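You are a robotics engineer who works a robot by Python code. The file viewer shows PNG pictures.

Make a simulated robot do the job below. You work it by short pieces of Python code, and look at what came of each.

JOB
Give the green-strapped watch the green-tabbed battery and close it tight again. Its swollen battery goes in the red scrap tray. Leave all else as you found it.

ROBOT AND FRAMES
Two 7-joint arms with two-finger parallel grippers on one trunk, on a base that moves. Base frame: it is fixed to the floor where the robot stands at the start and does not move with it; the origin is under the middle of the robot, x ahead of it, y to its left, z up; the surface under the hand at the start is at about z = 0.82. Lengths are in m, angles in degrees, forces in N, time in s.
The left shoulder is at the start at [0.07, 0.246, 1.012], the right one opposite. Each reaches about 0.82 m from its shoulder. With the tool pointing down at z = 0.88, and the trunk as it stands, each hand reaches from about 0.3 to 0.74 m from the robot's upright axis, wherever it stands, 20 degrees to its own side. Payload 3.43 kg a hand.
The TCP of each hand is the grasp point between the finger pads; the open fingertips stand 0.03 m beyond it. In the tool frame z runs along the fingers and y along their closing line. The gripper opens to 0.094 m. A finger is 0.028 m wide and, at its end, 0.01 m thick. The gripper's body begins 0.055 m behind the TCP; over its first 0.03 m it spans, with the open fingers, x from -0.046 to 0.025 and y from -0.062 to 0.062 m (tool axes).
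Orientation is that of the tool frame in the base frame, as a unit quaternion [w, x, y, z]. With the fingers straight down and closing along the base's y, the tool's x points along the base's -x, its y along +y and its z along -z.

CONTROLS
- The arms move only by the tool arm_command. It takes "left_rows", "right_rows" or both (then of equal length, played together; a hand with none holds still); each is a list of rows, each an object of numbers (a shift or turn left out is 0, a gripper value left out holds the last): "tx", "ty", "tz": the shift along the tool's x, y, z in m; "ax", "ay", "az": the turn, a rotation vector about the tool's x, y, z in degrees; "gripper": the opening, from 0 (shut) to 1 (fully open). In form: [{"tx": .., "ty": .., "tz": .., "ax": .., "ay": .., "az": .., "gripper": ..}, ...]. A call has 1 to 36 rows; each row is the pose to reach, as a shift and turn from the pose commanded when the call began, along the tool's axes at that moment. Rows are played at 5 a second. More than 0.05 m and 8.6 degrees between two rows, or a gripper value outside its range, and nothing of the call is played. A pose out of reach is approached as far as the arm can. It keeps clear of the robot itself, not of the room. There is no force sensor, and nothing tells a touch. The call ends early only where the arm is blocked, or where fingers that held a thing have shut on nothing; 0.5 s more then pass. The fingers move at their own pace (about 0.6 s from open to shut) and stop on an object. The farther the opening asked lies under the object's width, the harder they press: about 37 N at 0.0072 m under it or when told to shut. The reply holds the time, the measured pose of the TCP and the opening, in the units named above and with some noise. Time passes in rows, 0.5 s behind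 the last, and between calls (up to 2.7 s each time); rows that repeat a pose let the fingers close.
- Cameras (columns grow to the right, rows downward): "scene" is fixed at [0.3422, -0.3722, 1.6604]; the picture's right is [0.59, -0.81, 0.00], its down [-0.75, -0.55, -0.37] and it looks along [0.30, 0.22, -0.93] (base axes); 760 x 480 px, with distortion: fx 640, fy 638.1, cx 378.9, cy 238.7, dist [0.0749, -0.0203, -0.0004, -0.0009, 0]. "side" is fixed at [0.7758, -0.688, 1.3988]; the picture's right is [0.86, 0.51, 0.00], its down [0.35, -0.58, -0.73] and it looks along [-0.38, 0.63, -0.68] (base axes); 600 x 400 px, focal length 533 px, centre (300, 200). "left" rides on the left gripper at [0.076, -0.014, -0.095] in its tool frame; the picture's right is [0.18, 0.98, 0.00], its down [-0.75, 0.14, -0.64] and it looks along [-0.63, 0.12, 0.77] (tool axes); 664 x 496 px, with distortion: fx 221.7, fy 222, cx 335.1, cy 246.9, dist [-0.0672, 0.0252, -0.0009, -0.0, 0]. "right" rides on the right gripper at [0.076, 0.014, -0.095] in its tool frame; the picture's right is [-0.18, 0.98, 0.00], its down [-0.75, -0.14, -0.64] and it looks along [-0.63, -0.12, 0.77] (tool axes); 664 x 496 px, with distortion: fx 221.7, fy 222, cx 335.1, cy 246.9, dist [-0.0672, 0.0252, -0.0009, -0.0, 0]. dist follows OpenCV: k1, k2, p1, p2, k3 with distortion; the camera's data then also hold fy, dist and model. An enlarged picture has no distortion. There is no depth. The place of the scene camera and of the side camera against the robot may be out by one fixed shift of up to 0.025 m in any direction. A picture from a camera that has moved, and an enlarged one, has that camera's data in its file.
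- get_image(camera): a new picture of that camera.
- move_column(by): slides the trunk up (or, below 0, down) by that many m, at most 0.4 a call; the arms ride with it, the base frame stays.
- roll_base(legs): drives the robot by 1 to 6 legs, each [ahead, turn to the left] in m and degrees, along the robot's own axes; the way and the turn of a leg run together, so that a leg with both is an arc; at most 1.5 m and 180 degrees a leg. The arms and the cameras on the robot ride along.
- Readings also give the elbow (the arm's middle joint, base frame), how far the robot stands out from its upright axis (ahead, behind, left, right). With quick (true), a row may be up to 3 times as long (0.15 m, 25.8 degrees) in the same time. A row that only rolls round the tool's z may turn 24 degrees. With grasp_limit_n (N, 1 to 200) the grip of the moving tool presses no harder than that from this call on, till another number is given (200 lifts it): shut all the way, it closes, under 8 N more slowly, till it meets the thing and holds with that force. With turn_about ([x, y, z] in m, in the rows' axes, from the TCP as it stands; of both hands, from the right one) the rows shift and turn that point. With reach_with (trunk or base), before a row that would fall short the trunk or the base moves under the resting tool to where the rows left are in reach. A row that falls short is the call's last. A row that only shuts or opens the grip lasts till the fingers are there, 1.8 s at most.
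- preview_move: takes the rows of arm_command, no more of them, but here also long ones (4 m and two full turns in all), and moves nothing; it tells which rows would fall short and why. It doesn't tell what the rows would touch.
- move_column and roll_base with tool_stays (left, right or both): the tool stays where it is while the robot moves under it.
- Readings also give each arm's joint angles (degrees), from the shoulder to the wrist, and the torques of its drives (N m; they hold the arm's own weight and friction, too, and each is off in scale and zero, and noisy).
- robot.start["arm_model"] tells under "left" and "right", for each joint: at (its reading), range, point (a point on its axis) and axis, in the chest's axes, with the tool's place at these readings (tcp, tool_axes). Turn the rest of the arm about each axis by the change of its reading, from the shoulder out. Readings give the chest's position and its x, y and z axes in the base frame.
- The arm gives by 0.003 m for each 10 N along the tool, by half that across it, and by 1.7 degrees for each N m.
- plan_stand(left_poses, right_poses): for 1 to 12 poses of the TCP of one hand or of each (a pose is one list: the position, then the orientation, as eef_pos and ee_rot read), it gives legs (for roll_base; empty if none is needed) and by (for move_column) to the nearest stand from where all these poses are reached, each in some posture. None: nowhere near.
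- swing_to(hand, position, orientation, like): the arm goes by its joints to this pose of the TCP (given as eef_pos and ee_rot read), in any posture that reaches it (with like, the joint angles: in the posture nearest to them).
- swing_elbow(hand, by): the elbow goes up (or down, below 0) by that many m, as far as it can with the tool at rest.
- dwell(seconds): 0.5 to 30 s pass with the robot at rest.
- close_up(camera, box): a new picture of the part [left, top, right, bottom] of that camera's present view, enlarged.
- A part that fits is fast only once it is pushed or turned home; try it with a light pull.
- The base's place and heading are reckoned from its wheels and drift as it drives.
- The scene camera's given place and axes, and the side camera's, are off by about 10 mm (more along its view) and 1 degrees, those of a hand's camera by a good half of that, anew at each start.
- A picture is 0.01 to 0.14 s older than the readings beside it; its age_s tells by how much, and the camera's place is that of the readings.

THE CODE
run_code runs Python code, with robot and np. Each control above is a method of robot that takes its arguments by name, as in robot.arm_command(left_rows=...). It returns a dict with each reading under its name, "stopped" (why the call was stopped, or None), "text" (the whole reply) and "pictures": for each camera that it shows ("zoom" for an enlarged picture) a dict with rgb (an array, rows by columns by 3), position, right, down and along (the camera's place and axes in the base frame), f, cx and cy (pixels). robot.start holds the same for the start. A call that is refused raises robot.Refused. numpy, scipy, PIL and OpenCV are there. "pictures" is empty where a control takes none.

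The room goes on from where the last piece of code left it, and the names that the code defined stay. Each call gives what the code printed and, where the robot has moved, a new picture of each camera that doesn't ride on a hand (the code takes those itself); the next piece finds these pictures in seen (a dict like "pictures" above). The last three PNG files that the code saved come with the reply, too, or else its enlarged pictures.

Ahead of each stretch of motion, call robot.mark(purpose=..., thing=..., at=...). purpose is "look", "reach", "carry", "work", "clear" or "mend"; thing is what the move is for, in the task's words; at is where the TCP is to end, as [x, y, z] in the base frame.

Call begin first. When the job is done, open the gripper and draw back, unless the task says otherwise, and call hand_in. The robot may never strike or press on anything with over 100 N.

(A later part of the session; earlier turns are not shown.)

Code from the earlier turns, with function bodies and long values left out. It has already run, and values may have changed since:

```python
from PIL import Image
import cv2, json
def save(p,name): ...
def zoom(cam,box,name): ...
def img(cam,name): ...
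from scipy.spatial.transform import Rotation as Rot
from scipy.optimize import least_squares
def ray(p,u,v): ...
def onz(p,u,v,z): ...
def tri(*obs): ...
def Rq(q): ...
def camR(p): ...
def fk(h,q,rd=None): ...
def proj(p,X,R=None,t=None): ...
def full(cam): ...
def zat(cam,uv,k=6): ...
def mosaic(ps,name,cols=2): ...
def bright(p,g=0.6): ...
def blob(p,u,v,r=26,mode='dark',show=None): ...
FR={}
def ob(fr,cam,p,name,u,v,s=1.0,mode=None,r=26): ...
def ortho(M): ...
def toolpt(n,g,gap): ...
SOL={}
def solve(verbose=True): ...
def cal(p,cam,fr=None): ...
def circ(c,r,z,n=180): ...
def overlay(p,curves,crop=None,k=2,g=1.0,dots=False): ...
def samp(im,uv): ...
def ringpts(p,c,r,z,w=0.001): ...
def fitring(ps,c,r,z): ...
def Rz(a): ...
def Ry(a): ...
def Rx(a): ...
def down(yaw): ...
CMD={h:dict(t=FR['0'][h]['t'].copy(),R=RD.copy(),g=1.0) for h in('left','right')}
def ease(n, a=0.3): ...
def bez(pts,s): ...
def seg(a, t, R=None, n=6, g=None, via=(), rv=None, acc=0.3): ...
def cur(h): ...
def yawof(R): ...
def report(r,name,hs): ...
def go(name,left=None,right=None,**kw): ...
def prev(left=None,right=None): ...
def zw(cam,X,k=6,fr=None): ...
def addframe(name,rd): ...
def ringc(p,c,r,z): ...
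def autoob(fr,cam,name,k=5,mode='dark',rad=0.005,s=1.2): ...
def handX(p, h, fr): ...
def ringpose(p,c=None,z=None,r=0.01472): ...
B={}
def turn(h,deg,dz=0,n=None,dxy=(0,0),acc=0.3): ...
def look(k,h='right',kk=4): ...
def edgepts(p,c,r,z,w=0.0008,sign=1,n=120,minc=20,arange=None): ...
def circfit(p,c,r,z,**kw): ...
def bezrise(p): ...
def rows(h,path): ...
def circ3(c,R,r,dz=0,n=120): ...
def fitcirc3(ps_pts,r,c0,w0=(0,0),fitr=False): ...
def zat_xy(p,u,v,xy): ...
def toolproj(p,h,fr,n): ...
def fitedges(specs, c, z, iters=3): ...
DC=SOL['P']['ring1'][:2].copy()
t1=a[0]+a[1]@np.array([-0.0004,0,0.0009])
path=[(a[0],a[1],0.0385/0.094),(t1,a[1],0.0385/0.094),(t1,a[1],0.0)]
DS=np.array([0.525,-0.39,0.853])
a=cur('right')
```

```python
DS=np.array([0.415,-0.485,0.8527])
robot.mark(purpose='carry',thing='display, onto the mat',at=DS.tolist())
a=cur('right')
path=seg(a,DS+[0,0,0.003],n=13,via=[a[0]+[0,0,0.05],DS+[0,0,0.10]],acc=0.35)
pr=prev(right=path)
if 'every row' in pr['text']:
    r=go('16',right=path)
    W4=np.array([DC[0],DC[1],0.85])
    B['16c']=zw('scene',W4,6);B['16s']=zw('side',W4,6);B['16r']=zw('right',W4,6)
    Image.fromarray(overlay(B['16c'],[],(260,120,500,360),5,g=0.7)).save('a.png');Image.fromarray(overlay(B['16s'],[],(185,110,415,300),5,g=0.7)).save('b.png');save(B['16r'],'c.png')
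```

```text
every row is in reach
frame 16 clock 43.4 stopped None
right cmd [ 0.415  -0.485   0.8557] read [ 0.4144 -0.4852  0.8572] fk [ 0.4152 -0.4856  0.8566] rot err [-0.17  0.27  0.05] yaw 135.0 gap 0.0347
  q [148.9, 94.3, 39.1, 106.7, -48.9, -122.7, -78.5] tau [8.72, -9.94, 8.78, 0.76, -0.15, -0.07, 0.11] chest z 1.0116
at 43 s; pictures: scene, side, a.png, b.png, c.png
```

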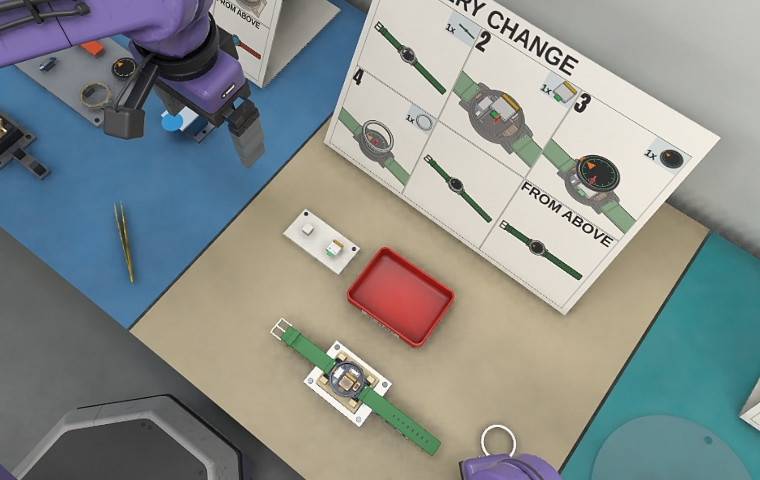

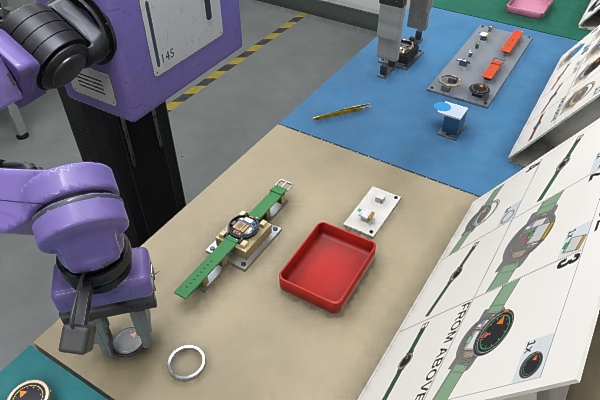

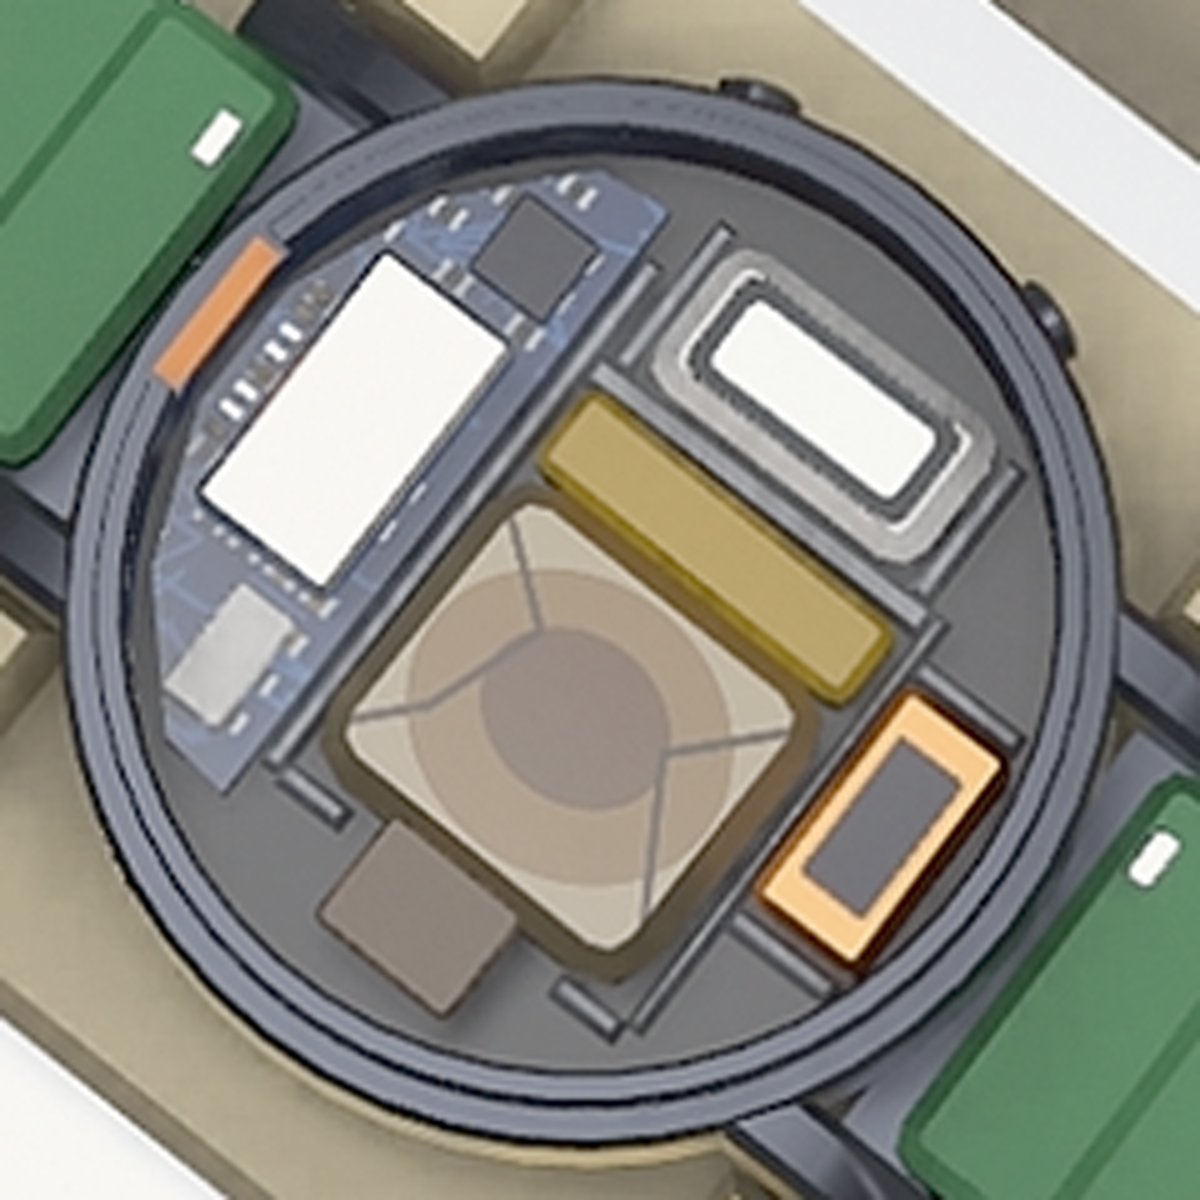

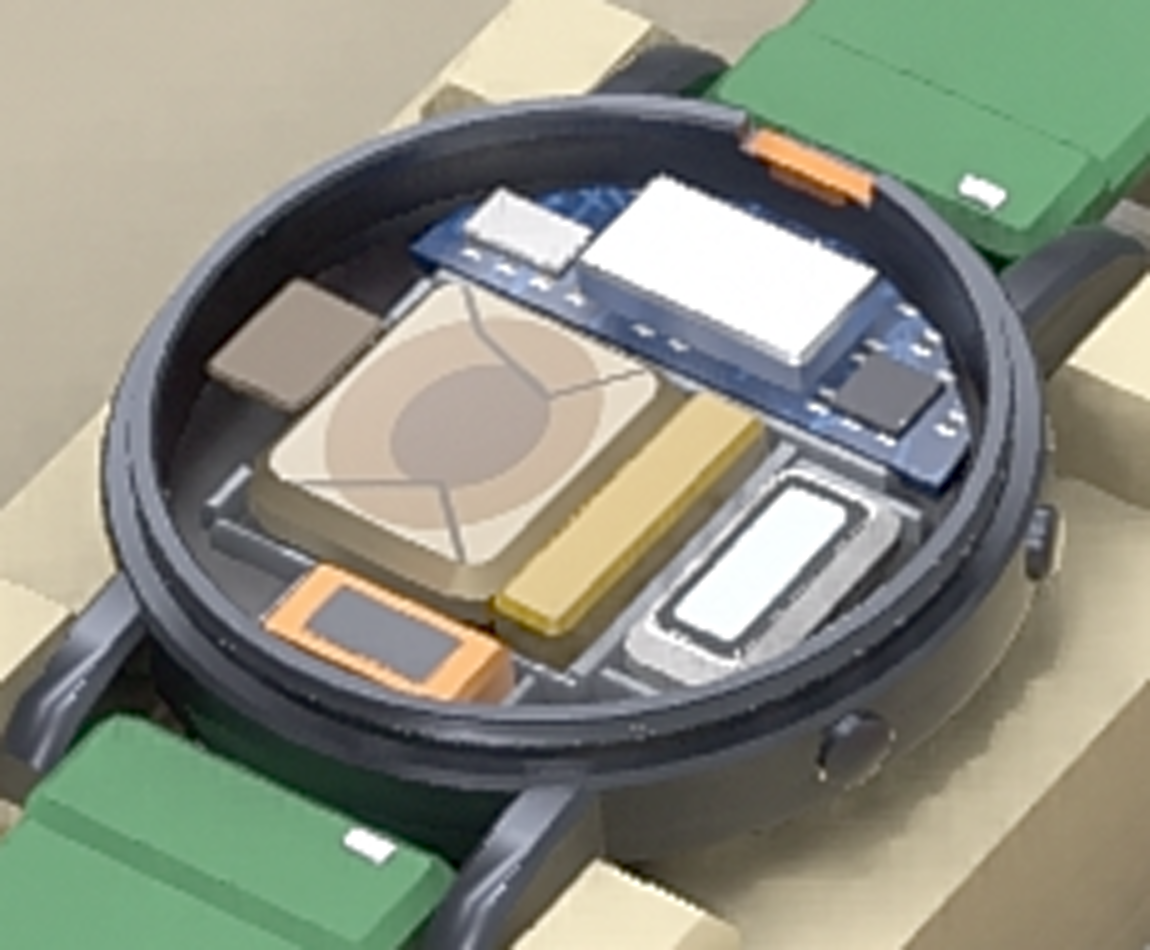

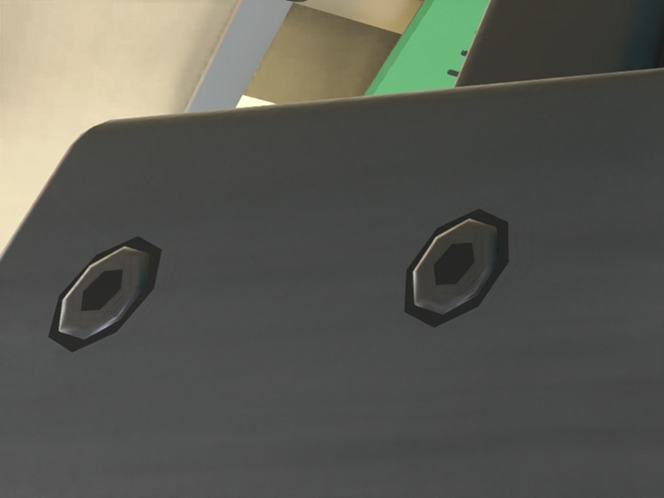

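```python
def uc(U,V,x0,y0,k): return (x0+(U+.5)/k-.5,y0+(V+.5)/k-.5)
WY=-0.55
def wf(X): 
    d=Rz(-WY)@(np.array(X)-[DC[0],DC[1],0.8]);return (d*1e3).round(2)
pairs={'bat crease1':((541,630),(552,397)),'bat crease2':((666,752),(443,484)),
'bat top FL end':((513,518),(645,371)),'bat top NL end':((354,720),(467,287)),'bat top FR':((784,733),(464,561)),'bat top NR':((643,918),(290,484)),
'tab NL':((319,912),(299,278)),'tab NR':((443,1015),(208,364)),'tab FL':((396,820),(383,322)),'tab FR':((519,921),(292,408)),
'gold FL':((594,398),(757,420)),'gold FR':((886,642),(553,622)),'gold NR':((840,698),(500,597)),'gold NL':((546,456),(703,394)),
'shield1':((388,253),(879,273)),'shield2':((507,349),(799,364)),'shield3':((321,586),(580,259)),'shield4':((201,491),(664,174)),
'motor FL':((914,689),(501,646)),'motor NL':((760,893),(318,566)),'motor NR':((851,963),(265,622)),'motor in NL':((804,874),(341,591)),'motor in FL':((904,739),(461,645)),
'spk FL':((757,297),(857,506)),'spk NL':((708,361),(793,480)),'spk NR':((893,504),(668,620)),
'chip1':((529,192),(944,388)),'chip2':((600,257),(897,436)),
'xtal':((246,585),(556,273)),
'rib NR end':((636,1028),(216,526)),'rib stub R':((556,986),(249,468)),'rib FR end':((939,622),(573,678)),'rib far L':((598,371),(790,447)),
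'pcb NR':((226,792),(412,244)),'pcb FR':((668,212),(940,486)),
'notch1':((259,236),(876,183)),'notch2':((155,372),(759,128))}
PT={}
for n,(a_,b_) in pairs.items():
    X,e=tri((B['16c'],*uc(*a_,260,120,5)),(B['16s'],*uc(*b_,185,110,5)));PT[n]=X;print(n,wf(X),e[0]*1e3)
cv=[circ(DC,0.0193,0.8528,90),circ(DC,0.0205,0.8528,90),circ(DC,0.0193,0.8445,90)]
Image.fromarray(overlay(B['16s'],cv,(185,110,415,300),6,g=0.5,dots=True)).save('b.png')
Image.fromarray(overlay(B['16c'],cv,(260,120,500,360),5,g=0.6,dots=True)).save('a.png')
B['16l']=zw('left',W4,6);Image.fromarray(bright(B['16l'],0.7)).save('c.png')
```

```text
bat crease1 [-2.34  1.28 51.23] 0.1
bat crease2 [-3.21 -5.97 51.38] 0.1
bat top FL end [ 0.49  4.94 51.32] 0.0
bat top NL end [-9.92  5.11 51.27] 0.1
bat top FR [ 0.37 -9.33 51.16] 0.1
bat top NR [-9.19 -9.49 51.36] 0.1
tab NL [-16.91   1.41  51.41] 0.1
tab NR [-17.15  -5.28  51.37] 0.0
tab FL [-12.02   1.26  51.14] 0.1
tab FR [-12.26  -5.38  51.12] 0.0
gold FL [ 6.47  5.39 50.82] 0.0
gold FR [  5.95 -10.3   50.93] 0.2
gold NR [  2.96 -10.23  50.93] 0.1
gold NL [ 3.37  5.48 50.84] 0.0
shield1 [ 6.01 15.91 51.21] 0.1
shield2 [ 5.91  9.55 50.62] 0.1
shield3 [-6.5   9.53 51.16] 0.0
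shield4 [-6.38 15.98 51.32] 0.1
motor FL [  4.96 -12.59  50.98] 0.1
motor NL [ -5.4  -12.6   50.69] 0.1
motor NR [ -5.27 -17.18  51.02] 0.1
motor in NL [ -3.62 -13.47  50.7 ] 0.0
motor in FL [  3.18 -13.42  50.78] 0.0
spk FL [13.89  2.63 51.4 ] 0.2
spk NL [10.5   2.53 51.45] 0.1
spk NR [10.46 -7.23 50.87] 0.0
chip1 [11.72 12.99 49.13] 0.0
chip2 [11.52  9.12 49.11] 0.2
xtal [-8.63 11.74 47.69] 1.0
rib NR end [-12.46 -11.53  48.53] 0.1
rib stub R [-13.16  -7.92  48.85] 0.1
rib FR end [  7.99 -11.51  49.49] 0.0
rib far L [ 7.66  6.18 48.97] 0.0
pcb NR [-15.21   7.76  49.12] 0.1
pcb FR [14.74  8.04 48.47] 0.1
notch1 [ 3.08 20.32 52.01] 0.1
notch2 [-3.83 20.37 52.02] 0.0
at 43 s; pictures: b.png, a.png, c.png
```

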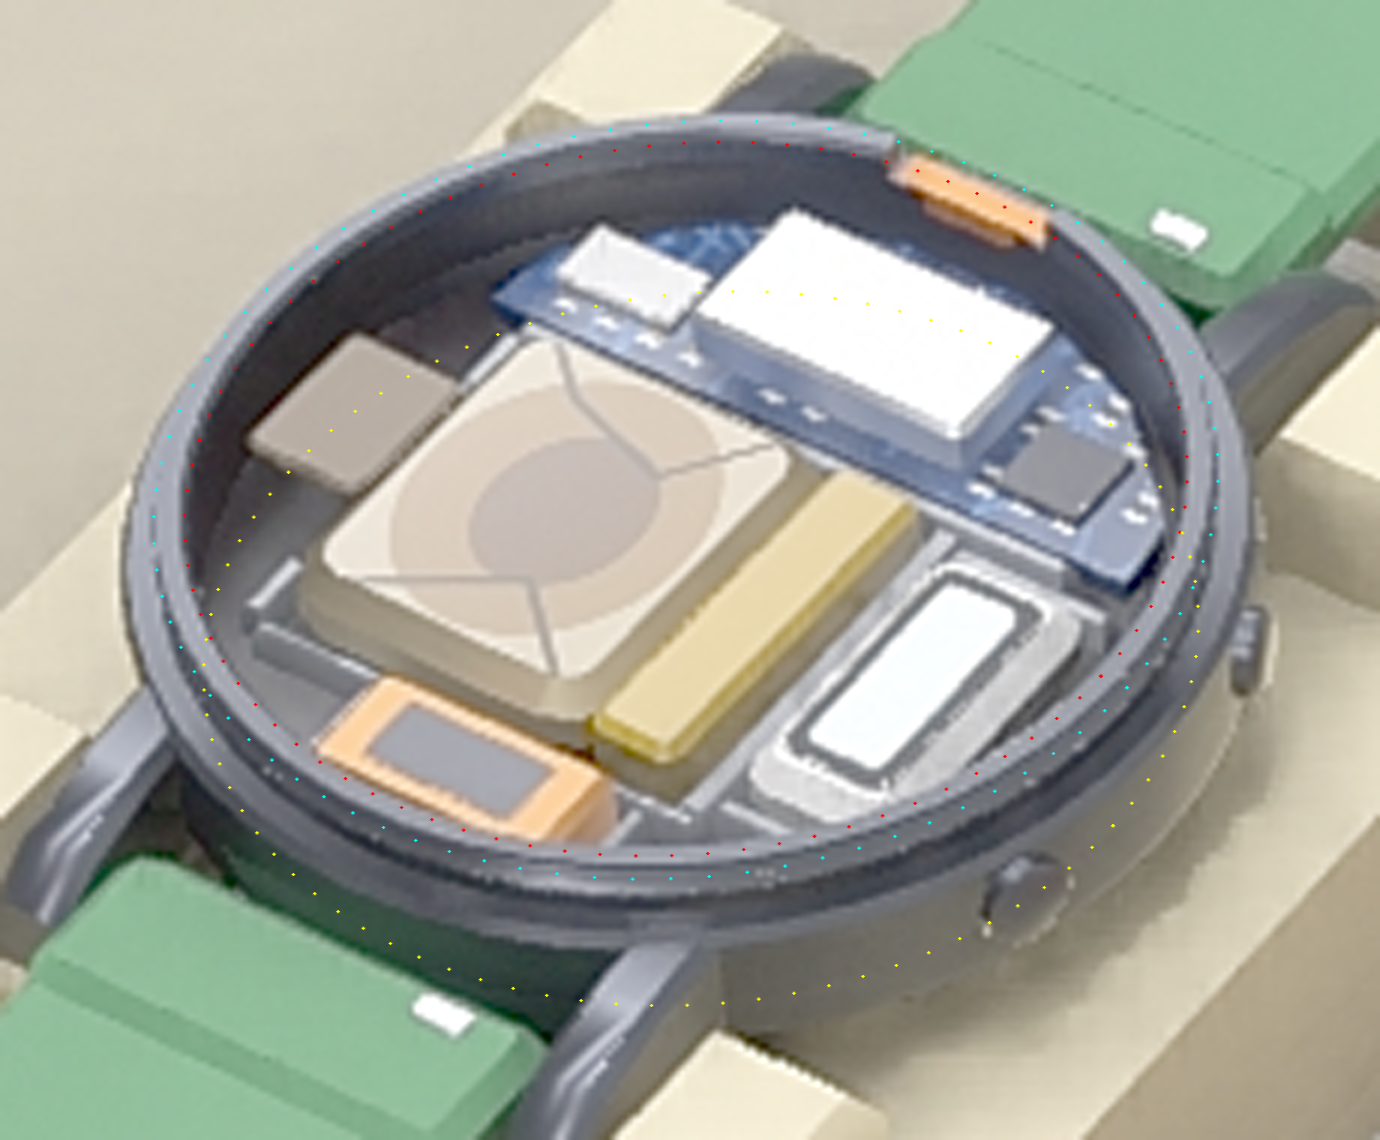

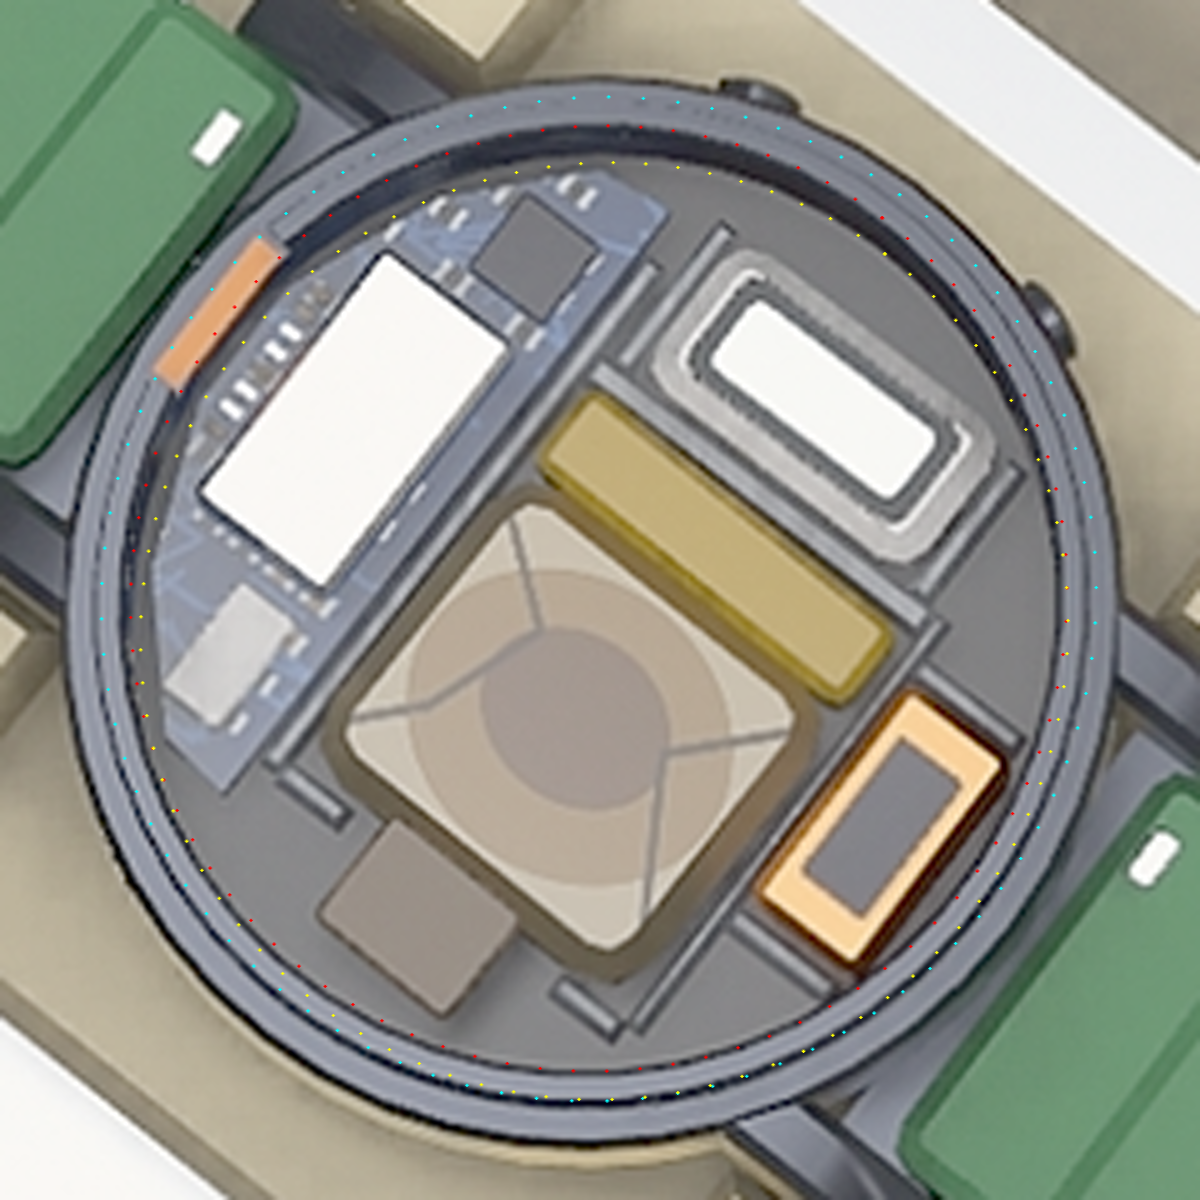

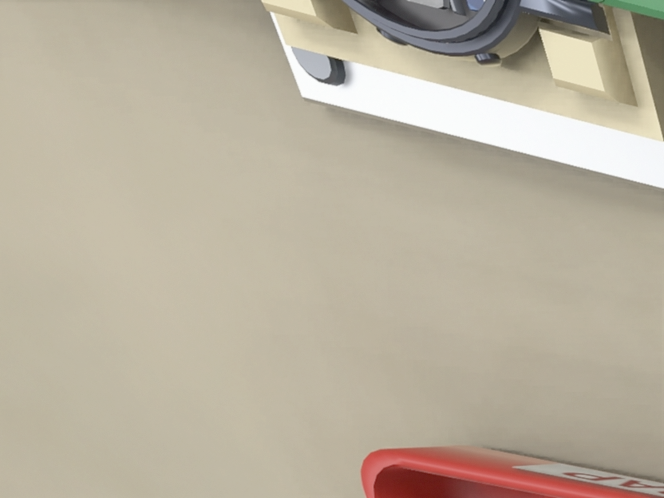

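```python
t1=np.array([DS[0],DS[1],0.8516])
r=go('17',right=seg(cur('right'),t1,n=3))
def dial(fr,c,z,h='right',k=4):
    p=zw(h,[c[0],c[1],z],k,fr);X,n=ringpose(p,c,z);f=FR[fr][h]
    # tilt
    P=ringpts(p,X[:2],0.01472,X[2]);x,e=fitcirc3([(p,P)],0.01472,X)
    print('dial',X,n,'in tool',(f['R'].T@(X-f['t'])*1e3).round(2),'free fit',(f['R'].T@(x[:3]-f['t'])*1e3).round(2),'tilt',np.degrees(x[3:5]).round(1));return p,X
B['17'],X=dial('17',DS[:2],0.8245)
B['17s']=zw('side',X,6);save(B['17'],'a.png');Image.fromarray(overlay(B['17s'],[],(150,80,450,330),3,g=0.6)).save('b.png')
```

```text
frame 17 clock 44.3 stopped None
right cmd [ 0.415  -0.485   0.8516] read [ 0.415  -0.4856  0.8528] fk [ 0.4153 -0.4862  0.8525] rot err [-0.15  0.26  0.03] yaw 135.0 gap 0.0347
  q [148.7, 94.4, 38.7, 106.6, -49.6, -121.9, -79.1] tau [7.92, -9.76, 8.27, 0.88, -0.19, 0.06, 0.0] chest z 1.0116
dial [ 0.4147 -0.4854  0.8245] 64 in tool [-0.79 -0.17 28.13] free fit [-0.74 -0.16 28.06] tilt [-0.2  0.1]
at 44 s; pictures: scene, side, a.png, b.png
```

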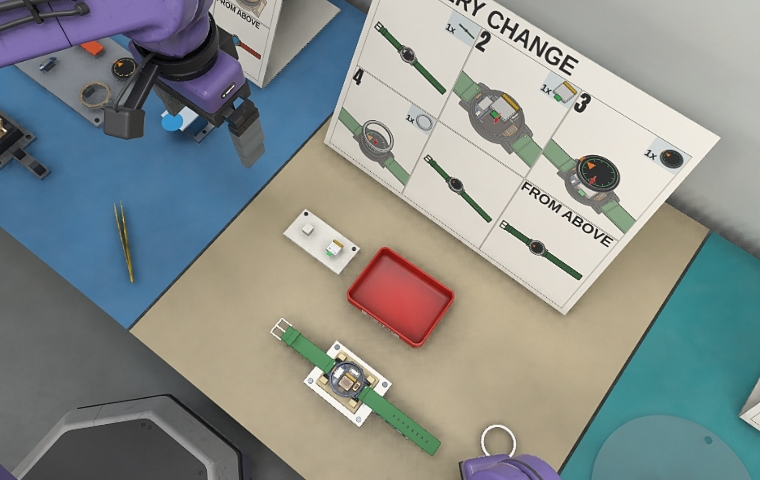

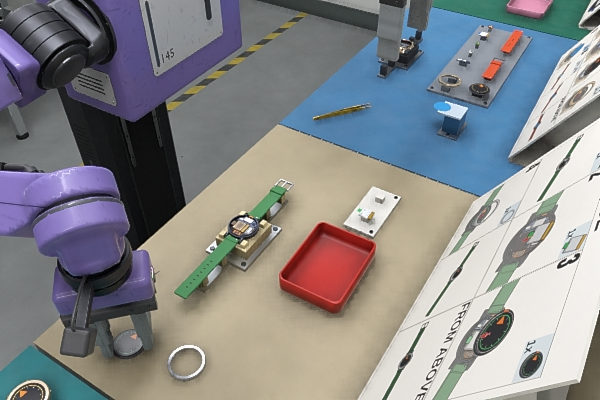

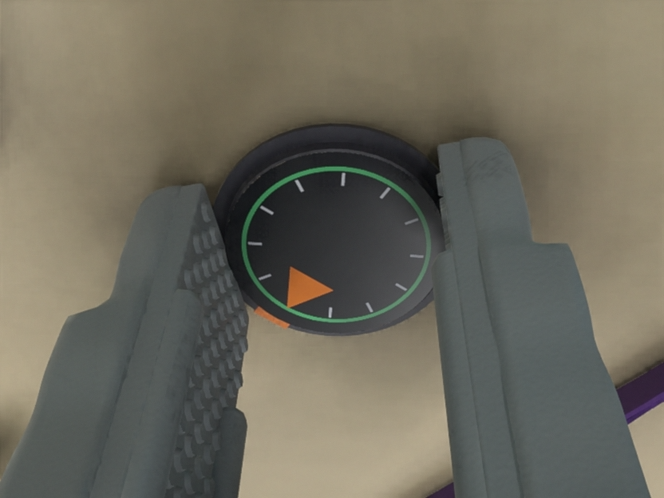

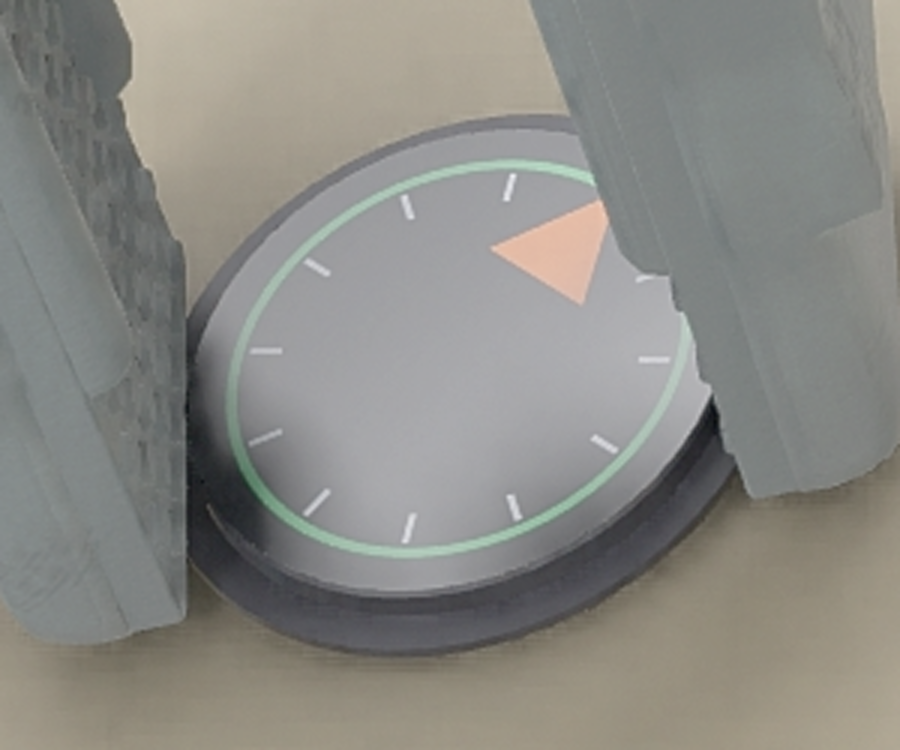

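```python
def wb(x,y,z): return np.array([DC[0],DC[1],0.8])+Rz(WY)@np.array([x,y,z])*1e-3
RT=Rz(WY)@Ry(-33)@down(180)
GAP=0.046
KC=np.array([-0.014,-(GAP/2+0.0052),0.03])
th=wb(-15.6,-1.2,56.5)-RT@KC;print(th)
a=cur('right');a=(a[0],a[1],GAP/0.094)
path=[a]+seg(a,th,RT,n=14,via=[a[0]+[0,0,0.10],th+[0,0,0.06]],acc=0.35)
pr=prev(right=path)
print(pr.keys())
```

```text
[ 0.4166 -0.3046  0.8893]
every row is in reach
dict_keys(['stopped', 'text', 'every row is in reach', 'pictures'])
at 44 s; pictures: scene, side
```

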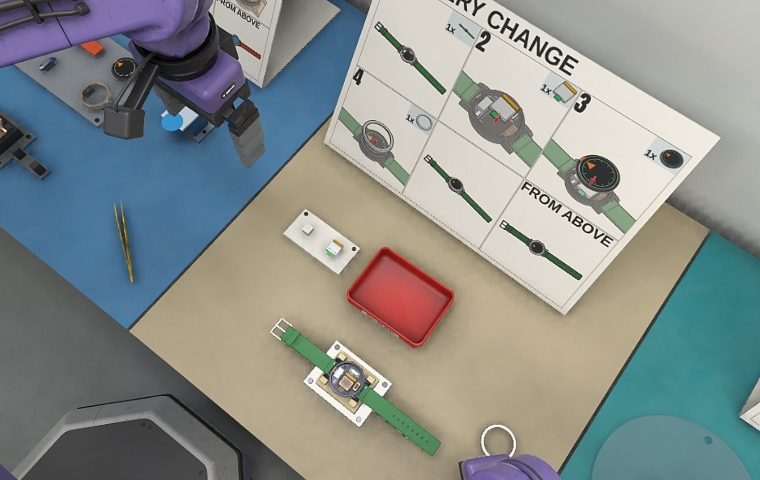

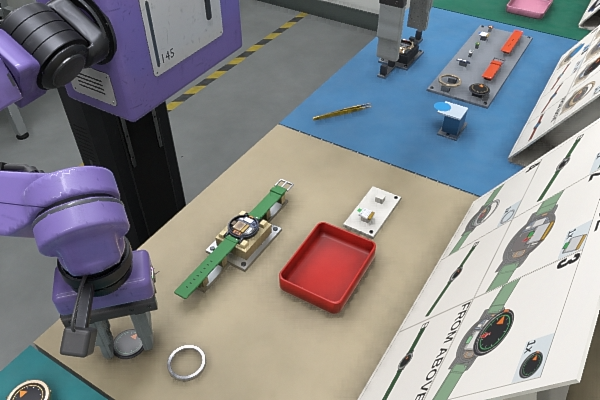

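```python
robot.mark(purpose='clear',thing='display',at=CMD['right']['t'].tolist())
r=go('18',right=[path[0]])
B['18'],XD=dial('18',DS[:2],0.8240)
robot.mark(purpose='reach',thing='tab of the swollen battery',at=(th-[0,0,0.005]).tolist())
r=go('19',right=path[1:])
W5=wb(-6,-2,51)
def look2(k,X=None,ks=6):
    X=W5 if X is None else X
    B[k]=zw('right',X,ks);B[k+'s']=zw('side',X,6);B[k+'c']=zw('scene',X,6)
    Image.fromarray(overlay(B[k],[],None,2,g=0.7)).save('a.png');Image.fromarray(overlay(B[k+'s'],[],(170,70,440,300),4,g=0.7)).save('b.png');Image.fromarray(overlay(B[k+'c'],[],(230,90,530,390),3,g=0.7)).save('c.png')
look2('19')
```

```text
frame 18 clock 44.8 stopped None
right cmd [ 0.415  -0.485   0.8516] read [ 0.415  -0.4859  0.8524] fk [ 0.4153 -0.4864  0.8521] rot err [-0.1   0.21  0.02] yaw 135.0 gap 0.0464
  q [148.7, 94.5, 38.7, 106.6, -49.7, -121.8, -79.2] tau [8.29, -10.4, 8.51, 0.54, -0.11, 0.01, 0.06] chest z 1.0116
dial [ 0.4146 -0.4855  0.8244] 72 in tool [-0.97 -0.27 27.81] free fit [-0.93 -0.25 27.74] tilt [-0.  -0.1]
frame 19 clock 48.1 stopped None
right cmd [ 0.4166 -0.3046  0.8893] read [ 0.4176 -0.3061  0.8904] fk [ 0.4171 -0.3056  0.8907] rot err [ 0.05  0.07 -0.17] yaw 179.3 gap 0.0464
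  q [146.5, 97.2, 42.9, 143.9, -83.0, -94.5, -100.9] tau [6.99, -6.27, 6.52, 0.26, -0.59, 0.15, 0.0] chest z 1.0143
at 48 s; pictures: scene, side, a.png, b.png, c.png
```

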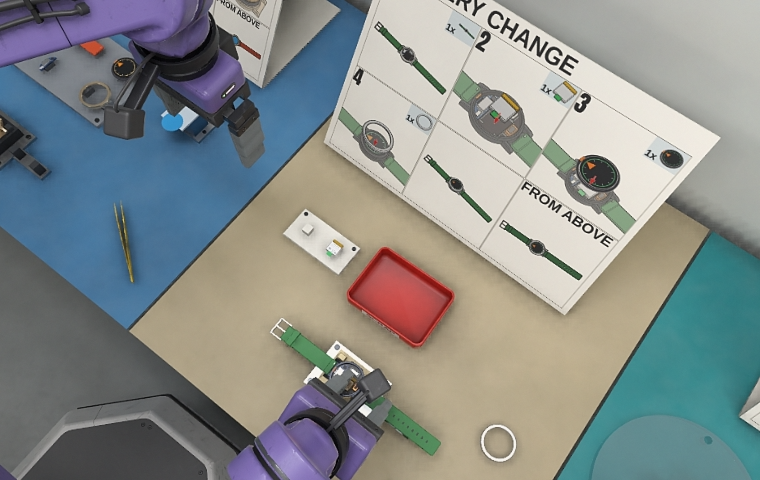

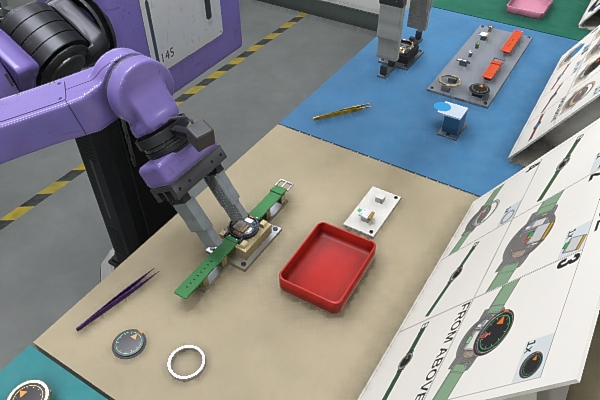

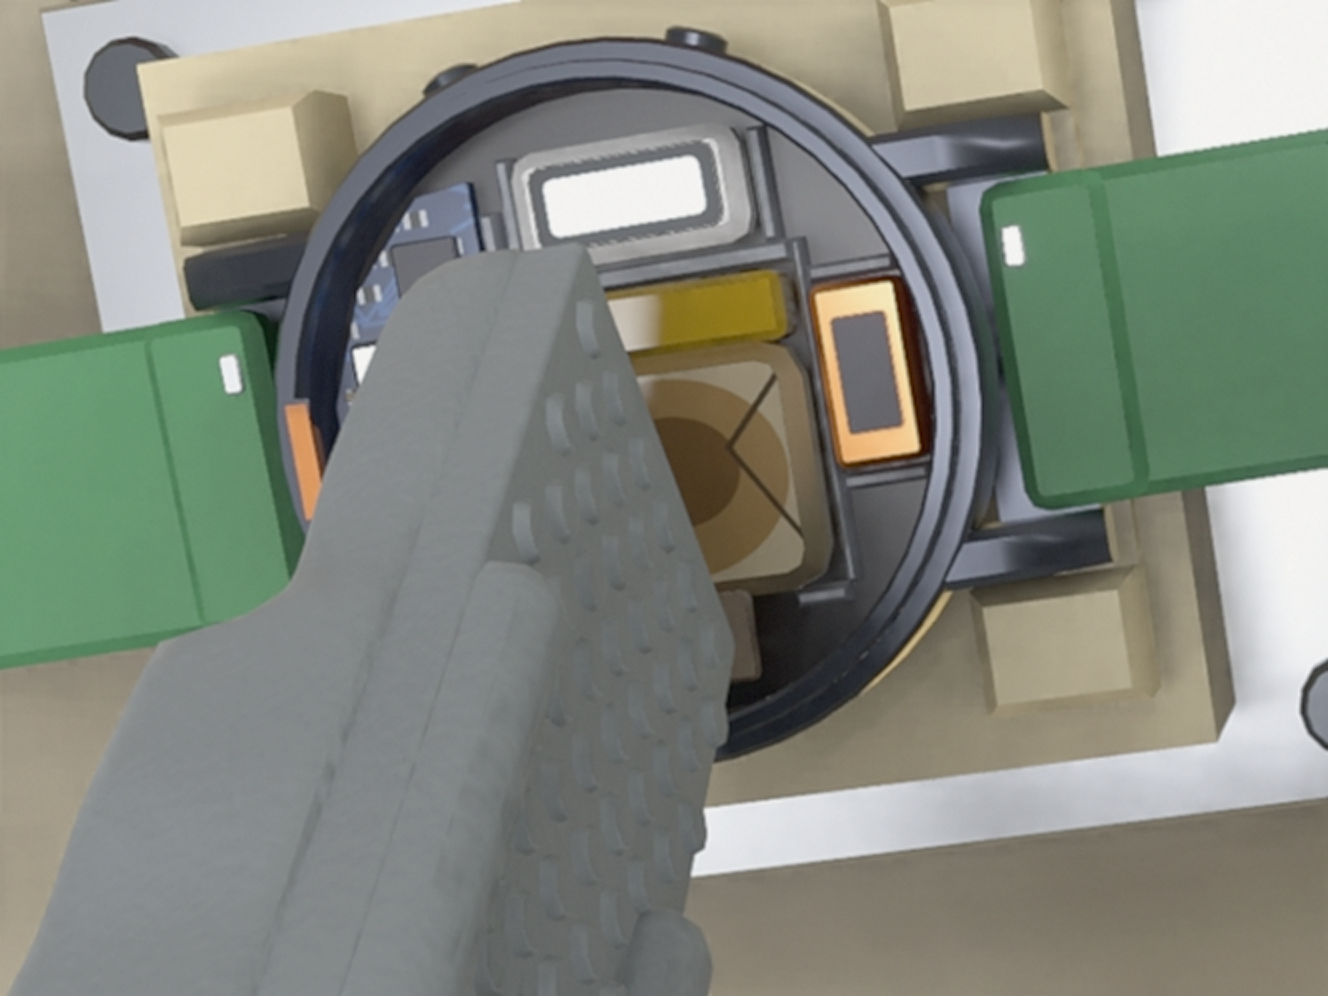

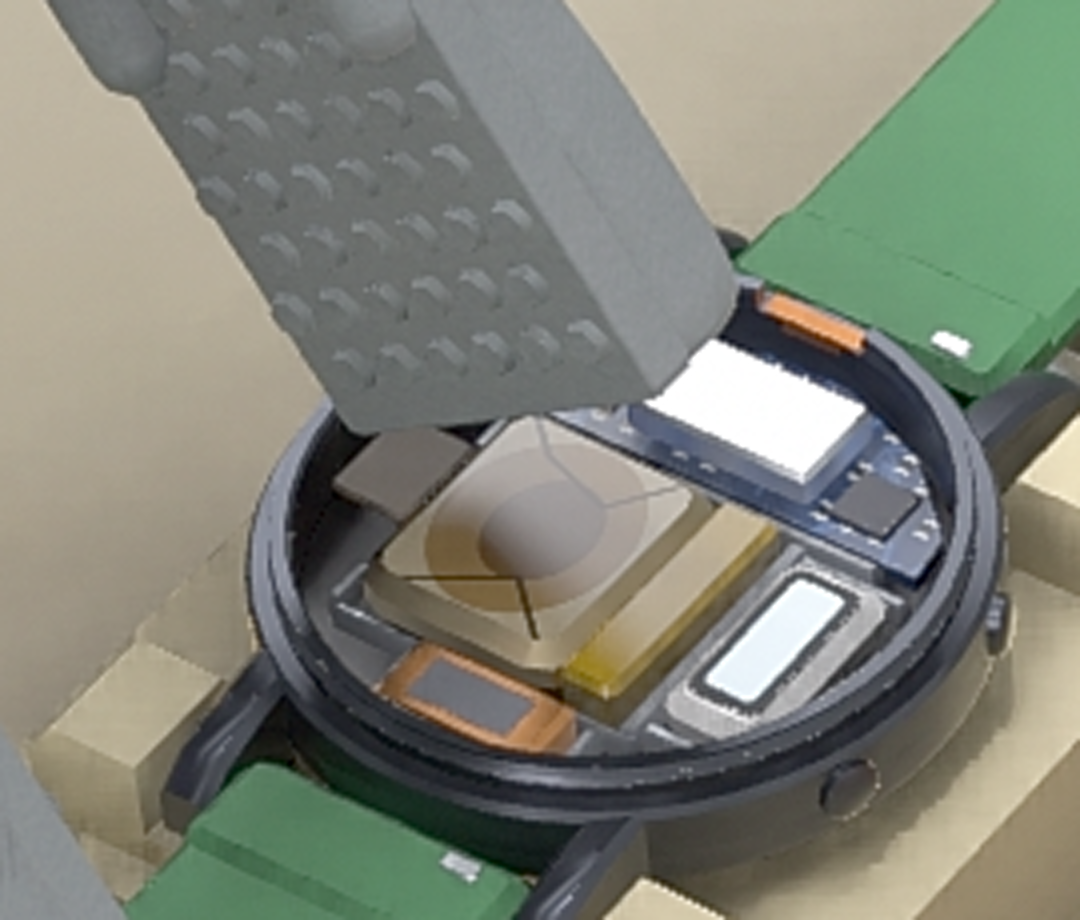

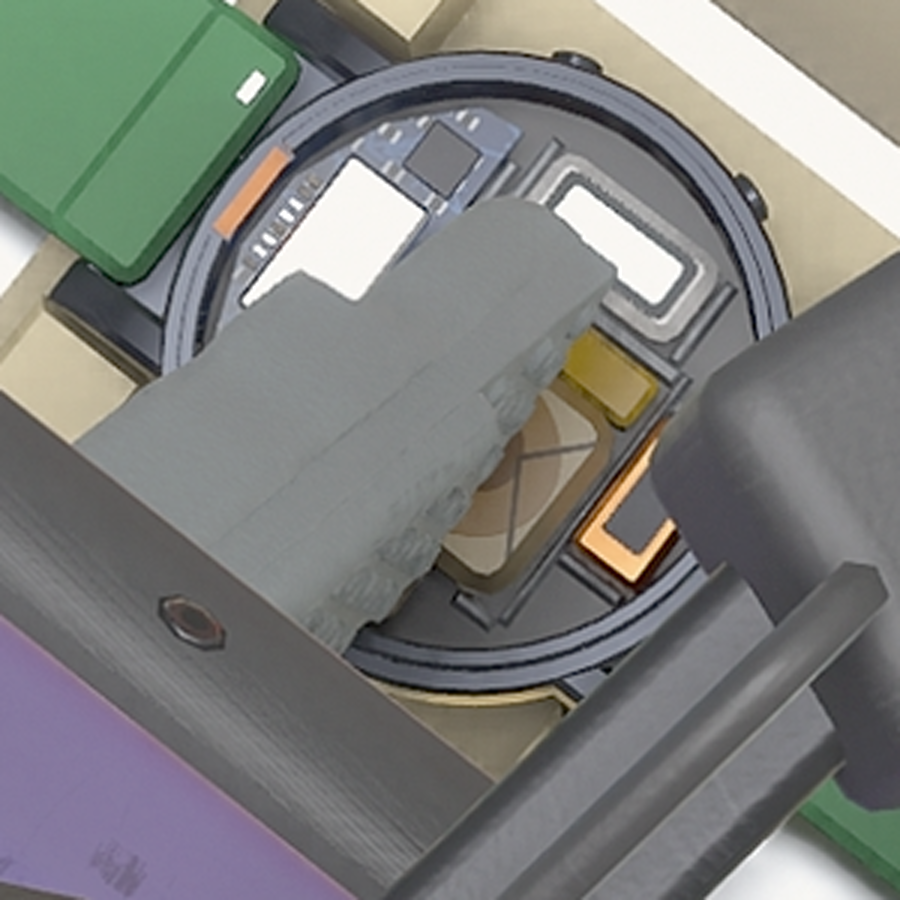

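```python
def handfix(fr,oh,os_,h='right'):
    R0_,t0=FR[fr][h]['R'],FR[fr][h]['t'];Rc,tc=SOL['C'][h];gap=FR[fr][h]['gap']
    def f(x):
        R=Rot.from_rotvec(x[:3]).as_matrix()@R0_;t=t0+x[3:];r=[]
        for p,uv,X in oh:r+=list((proj(p,X,R@Rc,t+R@tc)[0]-uv)/1.5)
        for p,uv,n in os_:r+=list((proj(p,t+R@(toolpt((h,)+n,SOL['g'],gap) if isinstance(n,tuple) else n))[0]-uv)/0.8)
        return np.r_[r,x[:3]/np.radians(0.12),x[3:]/0.0006]
    s=least_squares(f,np.zeros(6),x_scale=1e-3);R=Rot.from_rotvec(s.x[:3]).as_matrix()@R0_;t=t0+s.x[3:]
    SOL['H'][(fr,h)]=(R,t);print('handfix',np.degrees(s.x[:3]).round(2),(s.x[3:]*1e3).round(2),'res',s.fun[:-6].round(1));return R,t
uh=lambda U,V:uc(U,V,0,0,2);us=lambda U,V:uc(U,V,170,70,4);usc=lambda U,V:uc(U,V,230,90,3)
k='19'
R,t=handfix(k,[(B[k],uh(729,447),PT['bat crease2']),(B[k],uh(775,374),PT['bat top FR']),(B[k],uh(831,315),PT['motor in FL']),(B[k],uh(850,434),PT['motor in NL']),(B[k],uh(762,680),PT['tab NR']),(B[k],uh(286,406),PT['notch1'])],
  [(B[k+'s'],us(351,435),('tip',-1,-1)),(B[k+'s'],us(649,400),('tip',1,-1)),(B[k+'c'],usc(618,268),('tip',1,-1)),(B[k+'c'],usc(192,622),('s1',1,-1))])
def corner(fr,sy=-1,sx=-1):
    R,t=SOL['H'].get((fr,'right'),(FR[fr]['right']['R'],FR[fr]['right']['t']));return wf(t+R@np.array([sx*0.014,sy*FR[fr]['right']['gap']/2,0.03]))
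print(corner(k))
B[k]=cal(B[k],'right',k)
# bay outline from the hand camera
for n,(U,V,z) in {'bat -y edge far':(806,380,49.5),'bat -y edge near':(833,540,49.5),'rib -y inner far':(795,262,48.8),'rib -y inner near':(845,570,48.8),'far rib inner':(700,268,48.8),'gold far':(700,281,50.3),'stub inner':(820,587,48.8),'bat near':(760,594,49.5),'spk near':(680,250,50.5)}.items():print(n,wf(onz(B[k],*uh(U,V),0.8+z/1e3)))
```

```text
handfix [ 0.01 -0.   -0.02] [-0.02  0.43 -0.86] res [-0.4 -0.8 -0.7  0.7  0.7  1.1  1.1 -0.7 -1.7 -1.5  0.3  0.3 -0.2 -0.4  2.1 -0.5  0.9  0.7 -0.1  0.1]
[-14.94  -6.88  57.03]
bat -y edge far [ -0.14 -10.87  49.5 ]
bat -y edge near [ -9.85 -10.86  49.5 ]
rib -y inner far [  6.88 -11.26  48.8 ]
rib -y inner near [-11.8  -11.11  48.8 ]
far rib inner [ 7.44 -5.45 48.8 ]
gold far [ 6.6  -5.72 50.3 ]
stub inner [-12.6  -9.4  48.8]
bat near [-12.44  -5.83  49.5 ]
spk near [ 8.57 -4.9  50.5 ]
at 48 s; pictures: none, as the robot has not moved
```

```python
def nudge(name,d,n=3,g=None,**kw):
    a=cur('right');return go(name,right=seg(a,a[0]+Rz(WY)@np.array(d)*1e-3,n=n,g=g),**kw)
# template tracking for automatic hand fixes
def track(p0,uv0,p1,uv1,r=9,s=14):
    g0=p0['rgb'].astype(np.float32).mean(2);g1=p1['rgb'].astype(np.float32).mean(2);K=4
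    def patch(g,uv,r):
        M=np.array([[1/K,0,uv[0]-r],[0,1/K,uv[1]-r]]);return cv2.warpAffine(g,M,(2*r*K+1,2*r*K+1),flags=cv2.INTER_CUBIC|cv2.WARP_INVERSE_MAP,borderMode=cv2.BORDER_REPLICATE)
    m=cv2.matchTemplate(patch(g1,uv1,r+s),patch(g0,uv0,r),cv2.TM_CCOEFF_NORMED);_,mx,_,l=cv2.minMaxLoc(m)
    return np.array(uv1)+np.array(l)/K-s,mx
REFW=[PT['motor in FL'],PT['motor in NL'],PT['notch1'],PT['spk NR'],wb(13.9,-7.3,51.2),PT['motor NR'],PT['motor FL'],PT['pcb FR']]
def tpt(sx,sy,gap): return toolpt(('right','tip',sx,sy),SOL['g'],gap)
def autofix(k,ref='19',W=None,sidepts=None):
    oh=[];os_=[]
    for X in (REFW if W is None else W):
        uv,c=track(B[ref],proj(B[ref],X)[0],B[k],proj(B[k],X)[0],12,16)
        if c>0.8:oh.append((B[k],uv,X))
    R0_,t0=SOL['H'][(ref,'right')];R1,t1=FR[k]['right']['R'],FR[k]['right']['t']
    for (x,z) in ([(0.0137,0.03),(0.008,0.024),(0.004,0.012),(-0.0125,0.010)] if sidepts is None else sidepts):
        n0=np.array([x,-(FR[ref]['right']['gap']/2+0.0007),z]);n1=np.array([x,-(FR[k]['right']['gap']/2+0.0007),z])
        uv,c=track(B[ref+'s'],proj(B[ref+'s'],t0+R0_@n0)[0],B[k+'s'],proj(B[k+'s'],t1+R1@n1)[0],12,6)
        if c>0.8:os_.append((B[k+'s'],uv,n1))
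    print(len(oh),len(os_));handfix(k,oh,os_);B[k]=cal(B[k],'right',k);print('corner',corner(k))
r=nudge('20',[-0.7,2.0,-5.2],4);look2('20');autofix('20')
```

```text
frame 20 clock 49.2 stopped None
right cmd [ 0.4159 -0.3026  0.8841] read [ 0.4182 -0.305   0.8854] fk [ 0.4176 -0.3038  0.8858] rot err [ 0.08  0.09 -0.17] yaw 179.3 gap 0.0464
  q [146.1, 96.9, 42.1, 144.0, -84.3, -93.5, -100.7] tau [6.18, -6.97, 6.7, 0.27, -0.53, 0.16, 0.11] chest z 1.0143
8 3
handfix [-0.13  0.02  0.07] [ 0.16  0.29 -0.53] res [ 0.7  0.4  0.7  0.2  0.9 -0.1  0.7  0.5  0.7  0.7  0.3  0.2  0.7  0.5  1.   0.5 -5.9  6.9 -0.2 -2.1 -0.3 -2. ]
corner [-14.35  -5.41  52.36]
at 49 s; pictures: scene, side, a.png, b.png, c.png
```

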